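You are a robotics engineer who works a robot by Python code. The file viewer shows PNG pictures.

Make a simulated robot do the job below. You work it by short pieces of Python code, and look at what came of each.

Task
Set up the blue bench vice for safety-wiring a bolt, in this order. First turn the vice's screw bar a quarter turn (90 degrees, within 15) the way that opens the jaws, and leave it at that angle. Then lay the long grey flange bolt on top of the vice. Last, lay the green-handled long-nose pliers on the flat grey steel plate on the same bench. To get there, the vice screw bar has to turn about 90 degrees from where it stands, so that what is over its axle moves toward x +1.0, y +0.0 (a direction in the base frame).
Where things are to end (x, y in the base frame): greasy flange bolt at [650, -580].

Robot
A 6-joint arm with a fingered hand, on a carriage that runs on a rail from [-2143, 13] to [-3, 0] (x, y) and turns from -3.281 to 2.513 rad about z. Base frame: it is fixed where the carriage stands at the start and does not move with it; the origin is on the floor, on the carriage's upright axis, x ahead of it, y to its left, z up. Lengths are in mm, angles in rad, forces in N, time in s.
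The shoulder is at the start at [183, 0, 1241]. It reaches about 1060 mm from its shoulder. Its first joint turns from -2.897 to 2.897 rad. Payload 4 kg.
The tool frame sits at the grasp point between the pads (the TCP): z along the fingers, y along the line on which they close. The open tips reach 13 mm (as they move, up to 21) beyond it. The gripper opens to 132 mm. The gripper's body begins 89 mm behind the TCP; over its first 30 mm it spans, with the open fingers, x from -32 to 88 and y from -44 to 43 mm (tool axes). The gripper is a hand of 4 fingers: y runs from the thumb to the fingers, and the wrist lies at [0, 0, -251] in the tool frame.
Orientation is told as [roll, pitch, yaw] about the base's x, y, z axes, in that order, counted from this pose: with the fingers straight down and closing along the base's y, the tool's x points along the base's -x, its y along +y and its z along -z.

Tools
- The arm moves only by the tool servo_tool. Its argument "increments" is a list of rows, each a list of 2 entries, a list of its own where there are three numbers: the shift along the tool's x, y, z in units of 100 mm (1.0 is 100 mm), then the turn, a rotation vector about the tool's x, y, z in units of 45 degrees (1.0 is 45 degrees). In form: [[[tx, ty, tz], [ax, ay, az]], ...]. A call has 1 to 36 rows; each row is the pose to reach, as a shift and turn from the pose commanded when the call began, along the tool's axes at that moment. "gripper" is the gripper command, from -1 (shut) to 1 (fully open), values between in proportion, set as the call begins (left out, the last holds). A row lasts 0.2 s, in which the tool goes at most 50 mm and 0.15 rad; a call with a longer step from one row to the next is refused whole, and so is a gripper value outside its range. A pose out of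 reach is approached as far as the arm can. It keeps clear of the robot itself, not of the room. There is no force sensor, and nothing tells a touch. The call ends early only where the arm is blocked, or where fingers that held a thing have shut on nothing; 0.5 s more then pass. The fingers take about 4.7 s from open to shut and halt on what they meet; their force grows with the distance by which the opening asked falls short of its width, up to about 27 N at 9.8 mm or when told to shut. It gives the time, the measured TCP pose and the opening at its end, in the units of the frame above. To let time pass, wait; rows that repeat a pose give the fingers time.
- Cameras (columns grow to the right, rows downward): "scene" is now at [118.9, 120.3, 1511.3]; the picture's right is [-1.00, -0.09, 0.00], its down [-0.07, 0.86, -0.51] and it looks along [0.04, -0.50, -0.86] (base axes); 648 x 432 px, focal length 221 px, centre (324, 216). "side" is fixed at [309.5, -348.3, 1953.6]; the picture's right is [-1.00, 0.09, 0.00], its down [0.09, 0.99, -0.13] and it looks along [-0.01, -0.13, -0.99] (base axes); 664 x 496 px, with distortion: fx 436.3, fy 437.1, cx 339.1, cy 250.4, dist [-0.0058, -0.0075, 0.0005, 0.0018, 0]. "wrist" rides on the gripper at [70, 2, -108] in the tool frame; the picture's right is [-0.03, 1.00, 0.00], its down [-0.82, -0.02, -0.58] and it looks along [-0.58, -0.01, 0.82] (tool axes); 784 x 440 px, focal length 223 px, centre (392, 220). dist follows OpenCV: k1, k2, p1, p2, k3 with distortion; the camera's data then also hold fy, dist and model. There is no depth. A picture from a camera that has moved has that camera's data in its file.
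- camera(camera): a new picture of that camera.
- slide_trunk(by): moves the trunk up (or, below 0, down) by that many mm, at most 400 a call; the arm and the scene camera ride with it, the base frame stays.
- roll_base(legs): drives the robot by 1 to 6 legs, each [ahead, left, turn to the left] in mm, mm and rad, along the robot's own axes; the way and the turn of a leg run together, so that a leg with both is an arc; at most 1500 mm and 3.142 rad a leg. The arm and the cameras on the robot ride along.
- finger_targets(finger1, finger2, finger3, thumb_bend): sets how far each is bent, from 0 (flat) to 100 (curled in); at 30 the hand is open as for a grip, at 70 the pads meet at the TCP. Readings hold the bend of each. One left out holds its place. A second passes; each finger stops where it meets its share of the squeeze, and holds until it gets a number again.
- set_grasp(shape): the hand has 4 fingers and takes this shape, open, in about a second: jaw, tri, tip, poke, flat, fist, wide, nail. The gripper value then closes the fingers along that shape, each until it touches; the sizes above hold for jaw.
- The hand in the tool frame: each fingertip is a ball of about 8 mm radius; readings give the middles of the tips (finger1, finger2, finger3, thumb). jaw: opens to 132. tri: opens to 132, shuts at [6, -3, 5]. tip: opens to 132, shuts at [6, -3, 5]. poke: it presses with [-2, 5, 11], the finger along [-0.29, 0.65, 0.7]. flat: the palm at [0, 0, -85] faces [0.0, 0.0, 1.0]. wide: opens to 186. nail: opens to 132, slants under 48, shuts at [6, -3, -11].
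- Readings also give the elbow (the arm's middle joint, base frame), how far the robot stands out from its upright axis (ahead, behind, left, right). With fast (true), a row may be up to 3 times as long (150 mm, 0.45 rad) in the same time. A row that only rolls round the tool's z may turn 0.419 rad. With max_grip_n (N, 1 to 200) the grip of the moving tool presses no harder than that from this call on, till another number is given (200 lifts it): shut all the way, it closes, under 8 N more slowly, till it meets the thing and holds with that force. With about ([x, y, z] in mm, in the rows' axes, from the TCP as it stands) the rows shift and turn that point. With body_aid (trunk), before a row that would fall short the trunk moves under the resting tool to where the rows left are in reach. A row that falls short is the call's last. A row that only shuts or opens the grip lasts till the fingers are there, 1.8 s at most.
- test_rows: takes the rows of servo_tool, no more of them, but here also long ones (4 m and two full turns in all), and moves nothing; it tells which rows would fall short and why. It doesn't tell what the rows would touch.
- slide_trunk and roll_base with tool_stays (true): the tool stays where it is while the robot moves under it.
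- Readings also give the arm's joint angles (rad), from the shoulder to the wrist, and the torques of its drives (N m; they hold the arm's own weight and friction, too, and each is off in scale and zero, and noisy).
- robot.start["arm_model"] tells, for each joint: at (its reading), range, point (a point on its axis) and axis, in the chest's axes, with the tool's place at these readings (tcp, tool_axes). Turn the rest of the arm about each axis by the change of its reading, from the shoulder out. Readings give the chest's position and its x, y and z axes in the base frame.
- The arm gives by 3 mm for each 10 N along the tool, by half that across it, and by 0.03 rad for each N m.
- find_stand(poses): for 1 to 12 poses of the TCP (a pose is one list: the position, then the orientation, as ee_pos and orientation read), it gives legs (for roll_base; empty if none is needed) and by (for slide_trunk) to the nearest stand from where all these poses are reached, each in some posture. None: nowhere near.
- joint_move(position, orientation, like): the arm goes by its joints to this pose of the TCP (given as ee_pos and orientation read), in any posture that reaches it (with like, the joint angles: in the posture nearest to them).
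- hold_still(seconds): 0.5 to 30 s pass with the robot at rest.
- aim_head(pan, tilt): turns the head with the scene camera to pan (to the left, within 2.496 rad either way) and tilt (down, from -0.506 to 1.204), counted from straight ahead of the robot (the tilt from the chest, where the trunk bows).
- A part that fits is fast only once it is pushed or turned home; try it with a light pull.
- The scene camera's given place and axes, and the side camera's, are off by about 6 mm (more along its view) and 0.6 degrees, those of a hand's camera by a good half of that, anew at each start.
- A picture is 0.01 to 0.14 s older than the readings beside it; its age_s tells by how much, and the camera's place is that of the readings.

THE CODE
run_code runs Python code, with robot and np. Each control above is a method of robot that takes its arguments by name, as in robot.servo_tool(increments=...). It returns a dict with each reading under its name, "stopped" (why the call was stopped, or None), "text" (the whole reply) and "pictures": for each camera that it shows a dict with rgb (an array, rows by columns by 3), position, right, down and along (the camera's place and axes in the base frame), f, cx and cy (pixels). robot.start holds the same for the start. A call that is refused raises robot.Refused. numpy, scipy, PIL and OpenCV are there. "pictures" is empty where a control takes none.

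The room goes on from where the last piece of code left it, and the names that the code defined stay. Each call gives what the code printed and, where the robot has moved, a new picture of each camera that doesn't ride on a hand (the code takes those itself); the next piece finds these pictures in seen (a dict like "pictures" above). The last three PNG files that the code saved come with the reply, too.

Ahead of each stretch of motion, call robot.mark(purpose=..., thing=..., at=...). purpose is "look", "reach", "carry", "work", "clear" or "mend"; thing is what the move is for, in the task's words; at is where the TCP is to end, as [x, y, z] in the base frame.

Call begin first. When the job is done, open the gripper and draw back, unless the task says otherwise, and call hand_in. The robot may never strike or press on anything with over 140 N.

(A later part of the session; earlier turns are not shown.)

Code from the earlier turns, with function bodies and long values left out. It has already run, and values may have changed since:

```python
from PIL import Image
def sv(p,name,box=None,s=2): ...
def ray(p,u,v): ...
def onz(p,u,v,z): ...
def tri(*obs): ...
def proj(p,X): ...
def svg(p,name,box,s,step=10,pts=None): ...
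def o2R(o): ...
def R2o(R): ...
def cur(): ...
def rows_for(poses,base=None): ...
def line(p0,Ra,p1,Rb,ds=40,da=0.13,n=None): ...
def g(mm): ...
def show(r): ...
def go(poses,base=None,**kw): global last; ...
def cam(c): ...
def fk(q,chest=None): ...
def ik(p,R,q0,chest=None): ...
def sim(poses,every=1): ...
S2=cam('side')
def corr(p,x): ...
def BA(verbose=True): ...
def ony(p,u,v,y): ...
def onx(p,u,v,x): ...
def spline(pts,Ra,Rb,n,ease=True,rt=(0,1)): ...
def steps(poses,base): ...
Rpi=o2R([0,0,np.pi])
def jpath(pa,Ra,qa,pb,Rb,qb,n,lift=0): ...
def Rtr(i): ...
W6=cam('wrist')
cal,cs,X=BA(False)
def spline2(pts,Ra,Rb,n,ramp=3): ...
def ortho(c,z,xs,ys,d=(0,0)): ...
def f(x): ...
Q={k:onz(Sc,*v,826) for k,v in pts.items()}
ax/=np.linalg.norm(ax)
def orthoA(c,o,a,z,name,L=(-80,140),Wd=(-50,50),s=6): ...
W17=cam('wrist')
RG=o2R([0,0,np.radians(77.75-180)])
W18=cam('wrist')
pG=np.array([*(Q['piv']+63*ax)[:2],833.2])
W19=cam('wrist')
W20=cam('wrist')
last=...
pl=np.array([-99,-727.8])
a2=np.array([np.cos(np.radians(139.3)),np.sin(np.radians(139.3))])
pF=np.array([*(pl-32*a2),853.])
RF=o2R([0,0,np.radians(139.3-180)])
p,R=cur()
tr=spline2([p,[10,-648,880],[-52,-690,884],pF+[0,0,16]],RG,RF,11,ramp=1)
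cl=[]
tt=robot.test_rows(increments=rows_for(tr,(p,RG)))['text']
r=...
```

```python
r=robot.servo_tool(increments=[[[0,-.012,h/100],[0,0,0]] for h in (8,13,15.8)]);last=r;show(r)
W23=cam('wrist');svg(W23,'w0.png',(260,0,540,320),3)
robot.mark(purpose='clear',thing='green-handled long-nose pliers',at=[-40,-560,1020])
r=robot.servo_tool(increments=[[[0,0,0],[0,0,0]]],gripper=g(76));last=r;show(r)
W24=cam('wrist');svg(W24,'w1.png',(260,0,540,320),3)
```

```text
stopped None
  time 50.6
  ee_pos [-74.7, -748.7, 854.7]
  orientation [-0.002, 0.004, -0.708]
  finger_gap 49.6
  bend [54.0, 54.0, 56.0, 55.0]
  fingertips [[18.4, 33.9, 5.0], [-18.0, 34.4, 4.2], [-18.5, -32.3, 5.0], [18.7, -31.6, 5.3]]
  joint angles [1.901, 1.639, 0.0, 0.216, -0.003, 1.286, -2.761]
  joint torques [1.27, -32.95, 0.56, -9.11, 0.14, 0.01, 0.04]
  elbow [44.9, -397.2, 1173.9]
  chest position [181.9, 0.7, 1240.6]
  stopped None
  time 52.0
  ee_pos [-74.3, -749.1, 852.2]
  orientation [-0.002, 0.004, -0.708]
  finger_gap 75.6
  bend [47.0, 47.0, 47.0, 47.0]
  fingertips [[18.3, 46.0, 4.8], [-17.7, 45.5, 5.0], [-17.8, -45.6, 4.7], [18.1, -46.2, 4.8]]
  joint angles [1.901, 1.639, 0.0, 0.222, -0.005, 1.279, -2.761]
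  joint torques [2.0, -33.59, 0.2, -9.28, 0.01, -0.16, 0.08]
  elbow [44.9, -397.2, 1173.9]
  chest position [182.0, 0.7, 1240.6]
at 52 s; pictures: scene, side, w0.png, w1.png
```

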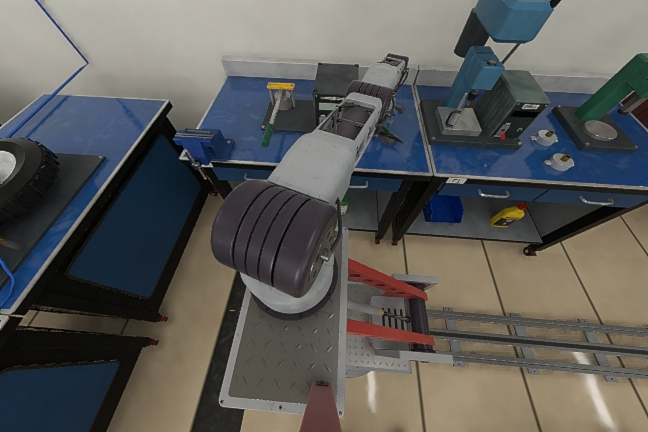

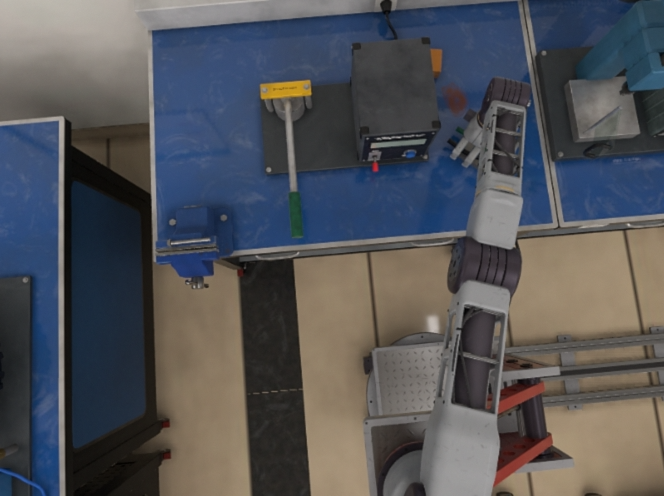

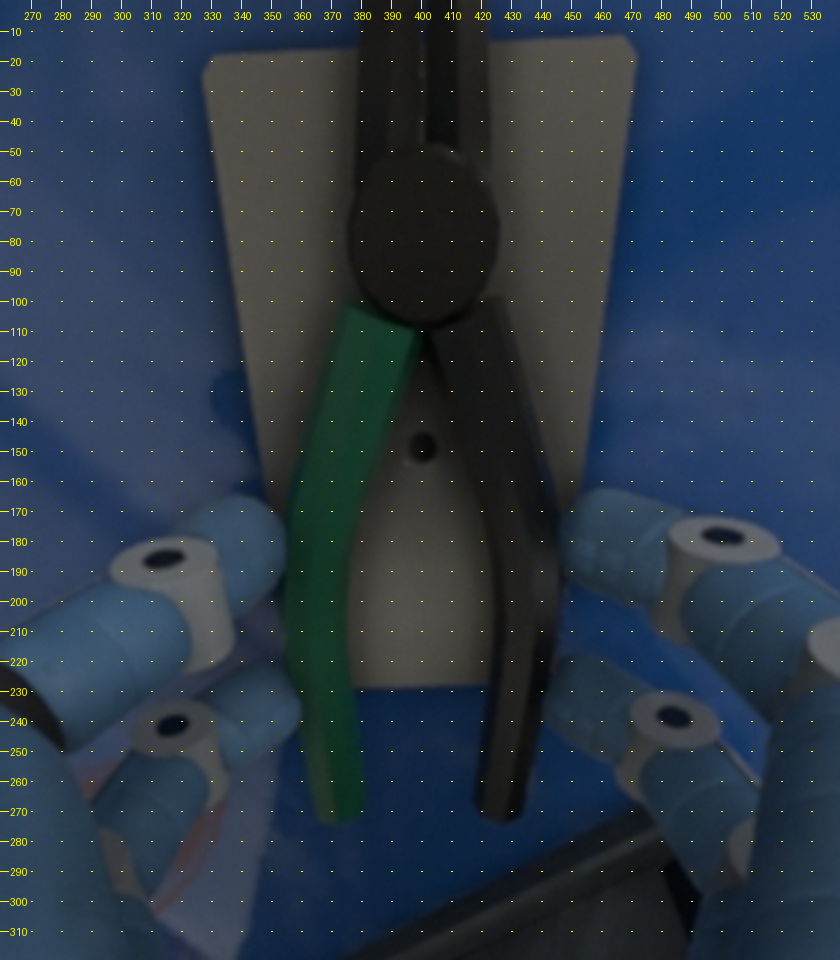

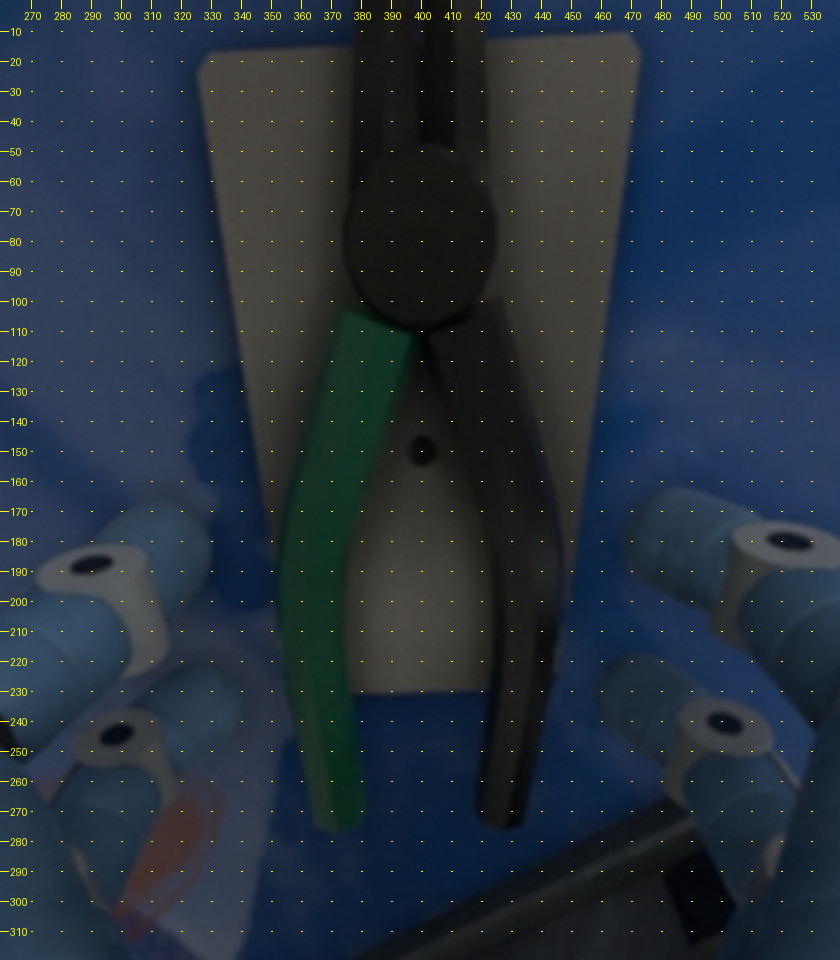

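```python
p,R=cur()
tr=spline2([p,p+[1,4,50],[-64,-690,975],[-40,-560,1020]],RF,RF,9,ramp=1)
print(steps(tr,(p,RF)))
r=go(tr,base=(p,RF),gripper=1,max_grip_n=200)
SF=cam('side');WF=cam('wrist');CF=cam('scene')
a=Image.fromarray(S2['rgb']).crop((140,30,560,300)).resize((1260,810),Image.BICUBIC);b=Image.fromarray(SF['rgb']).crop((140,30,560,300)).resize((1260,810),Image.BICUBIC)
im=Image.new('RGB',(1260,1620));im.paste(a,(0,0));im.paste(b,(0,810));im.save('cmp.png')
SFc=dict(cs['S']);SFc['rgb']=SF['rgb']
svg(SFc,'s.png',(145,195,245,305),9,pts=[[655.5,-447,942],[655.5,-447,790],[650,-580,946]])
sv(WF,'w.png')
```

```text
[np.float64(36.26001594516436), 0]
  stopped None
  time 54.3
  ee_pos [-41.4, -560.6, 1021.6]
  orientation [-0.003, 0.004, -0.708]
  finger_gap 131.8
  bend [30.0, 30.0, 30.0, 30.0]
  fingertips [[17.3, 73.8, 5.8], [-17.4, 73.9, 5.0], [-18.1, -74.2, 5.8], [18.7, -73.6, 4.6]]
  joint angles [1.95, 0.754, 0.0, 1.649, -0.005, 0.737, -2.808]
  joint torques [1.54, -24.92, 0.41, -7.56, -0.01, -0.03, 0.01]
  elbow [65.0, -296.6, 1522.4]
  chest position [182.1, 0.8, 1240.4]
at 54 s; pictures: scene, side, cmp.png, s.png, w.png
```

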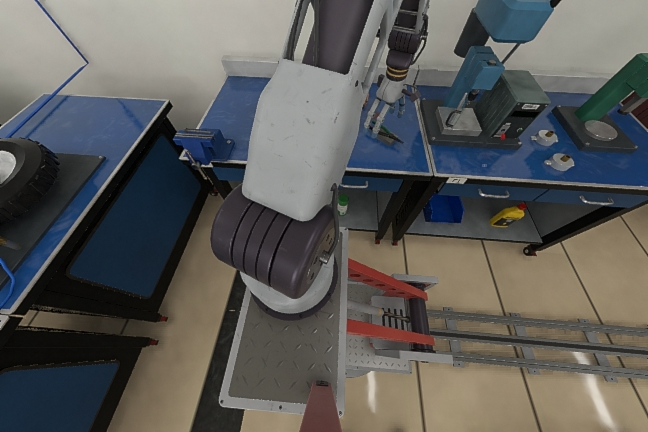

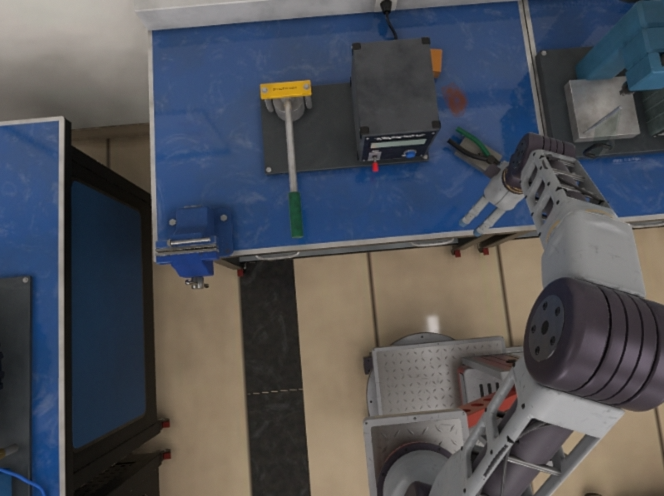

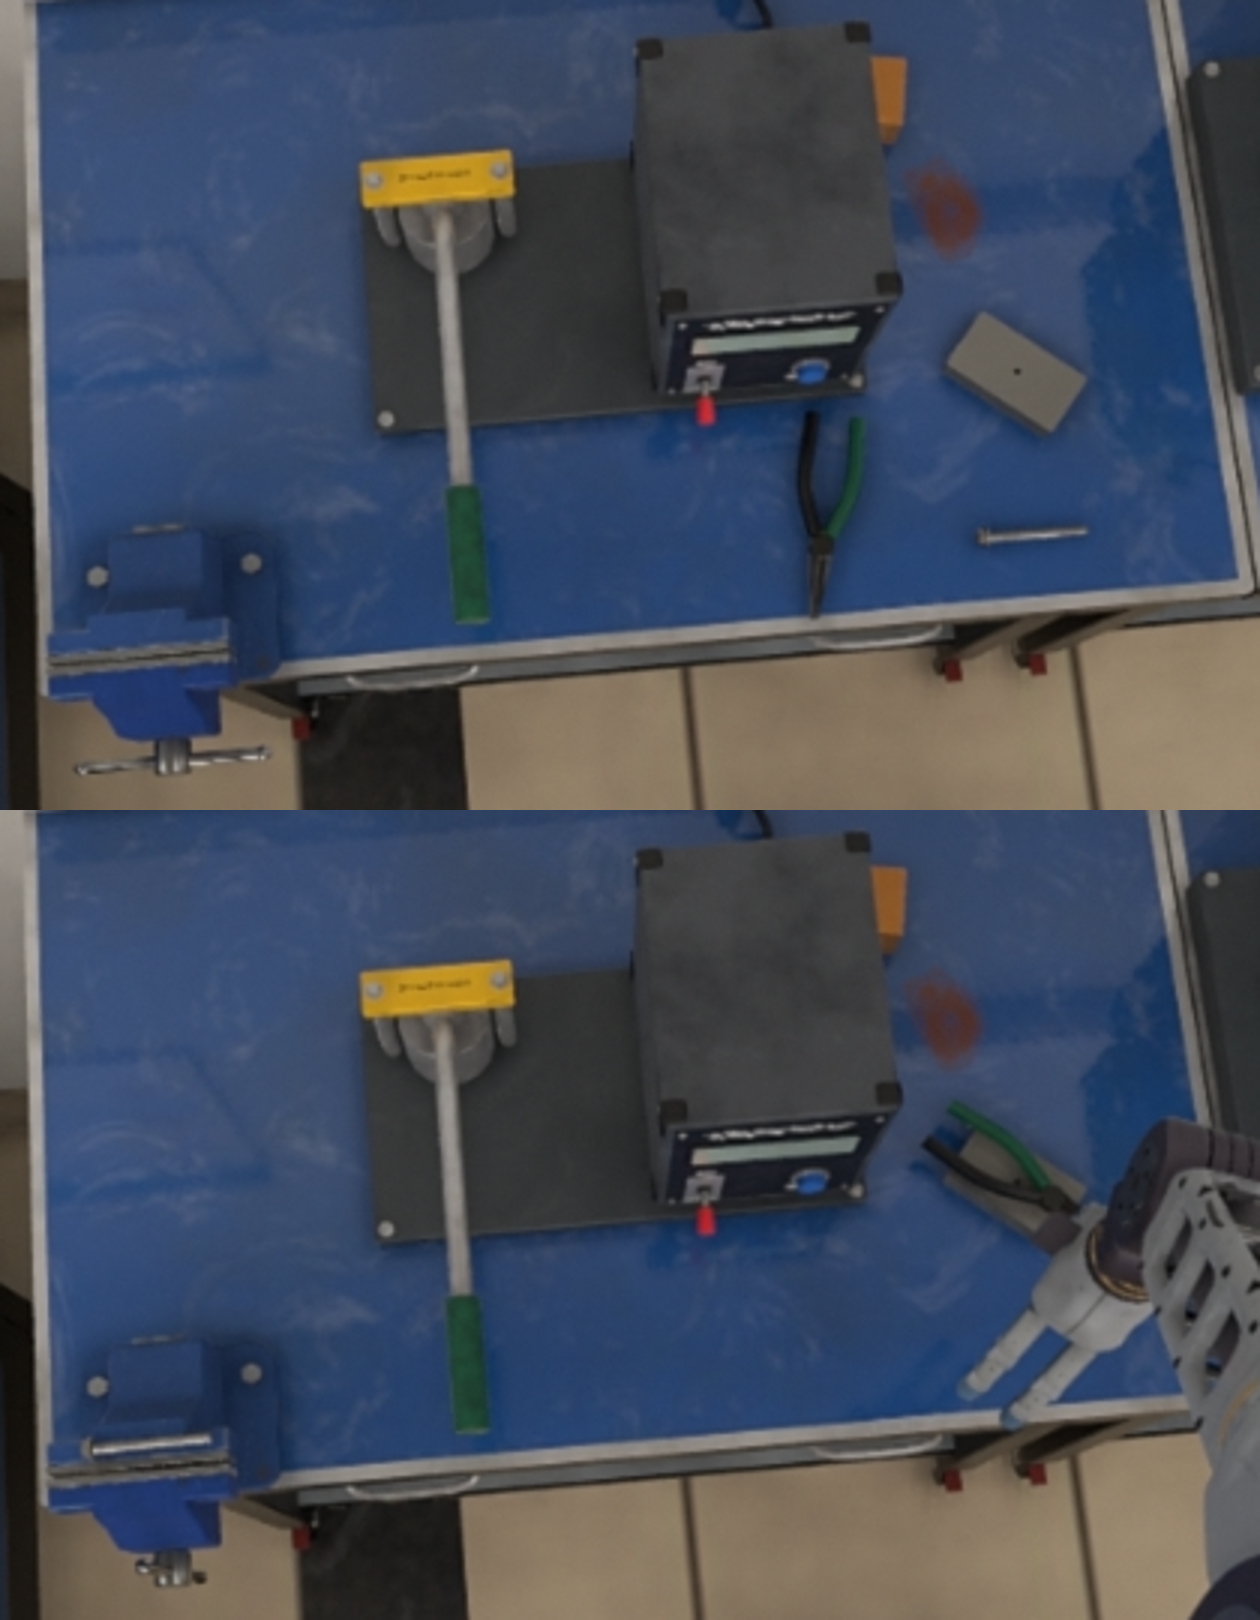

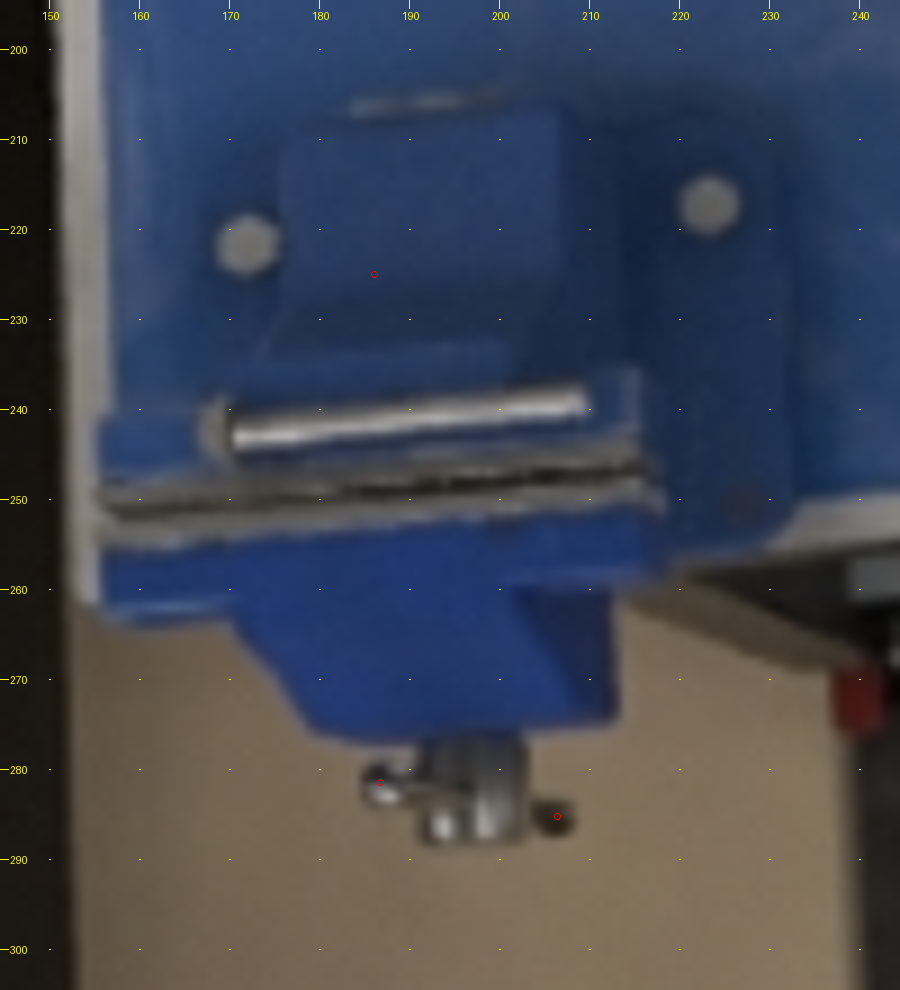

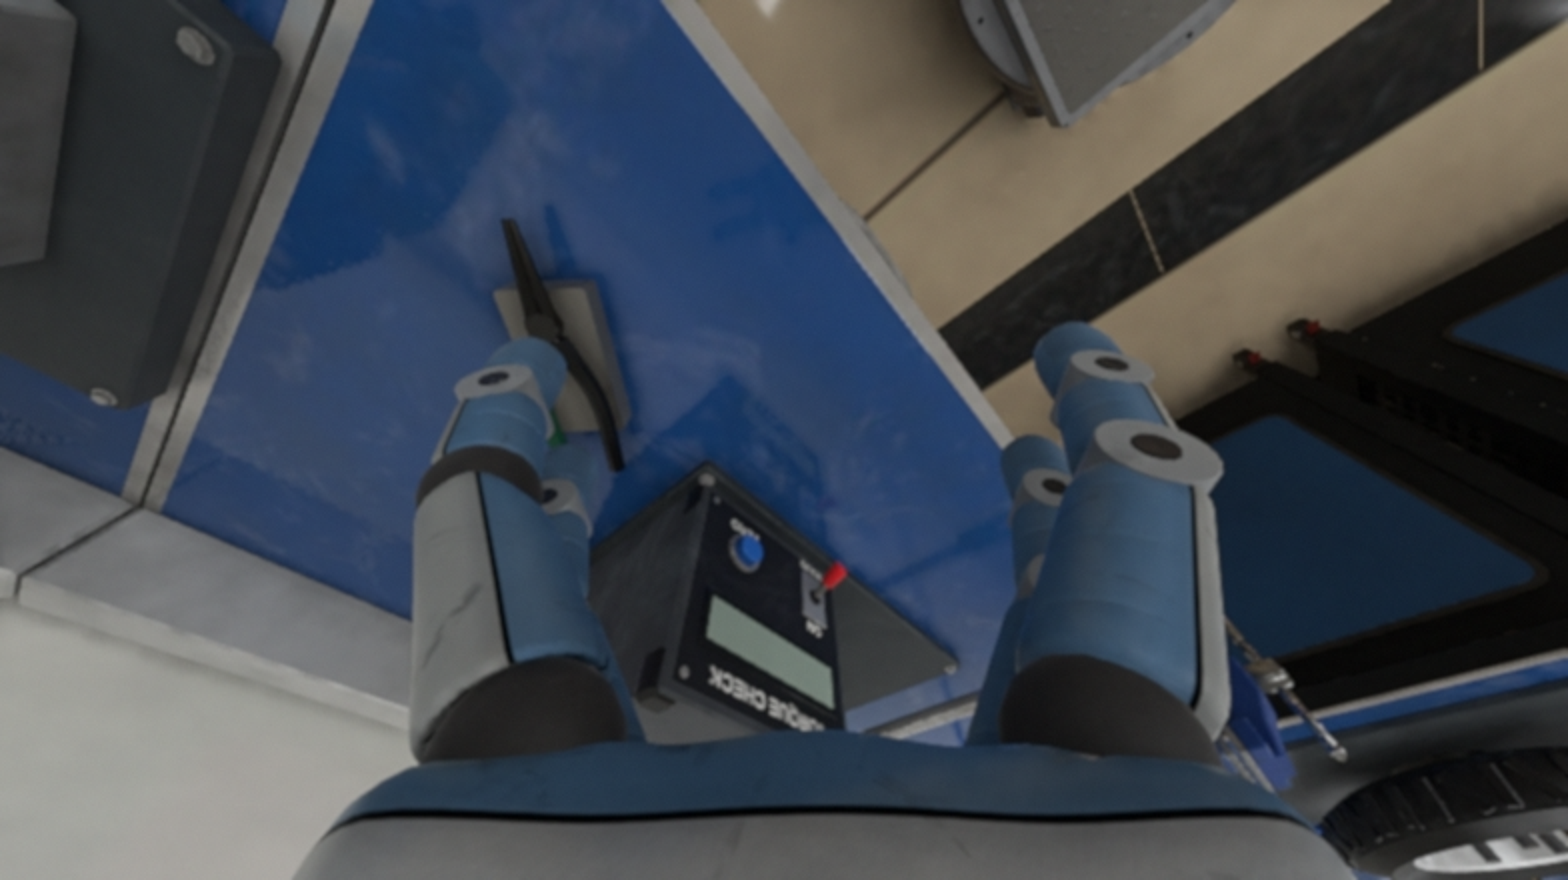

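```python
h=onz(SFc,166.8,242.5,955);t=onz(SFc,209.8,239,950);c=(h+t)/2
print(h.round(1),t.round(1),c.round(1),np.hypot(c[0]-650,c[1]+580))
a=ony(corr(W6,cal[0]),400.5,144,-447);b=ony(corr(W6,cal[0]),401.3,290,-447);print('bar angle',np.degrees(np.arctan2(a[2]-b[2],-(a[0]-b[0]))))
```

```text
[ 693.8 -540.6  955. ] [ 594.6 -540.6  950. ] [ 644.2 -540.6  952.5] 39.851172120986824
bar angle 89.92099603210524
at 54 s; pictures: none, as the robot has not moved
```

Request:
hand_in()

```text
Handed in.
```

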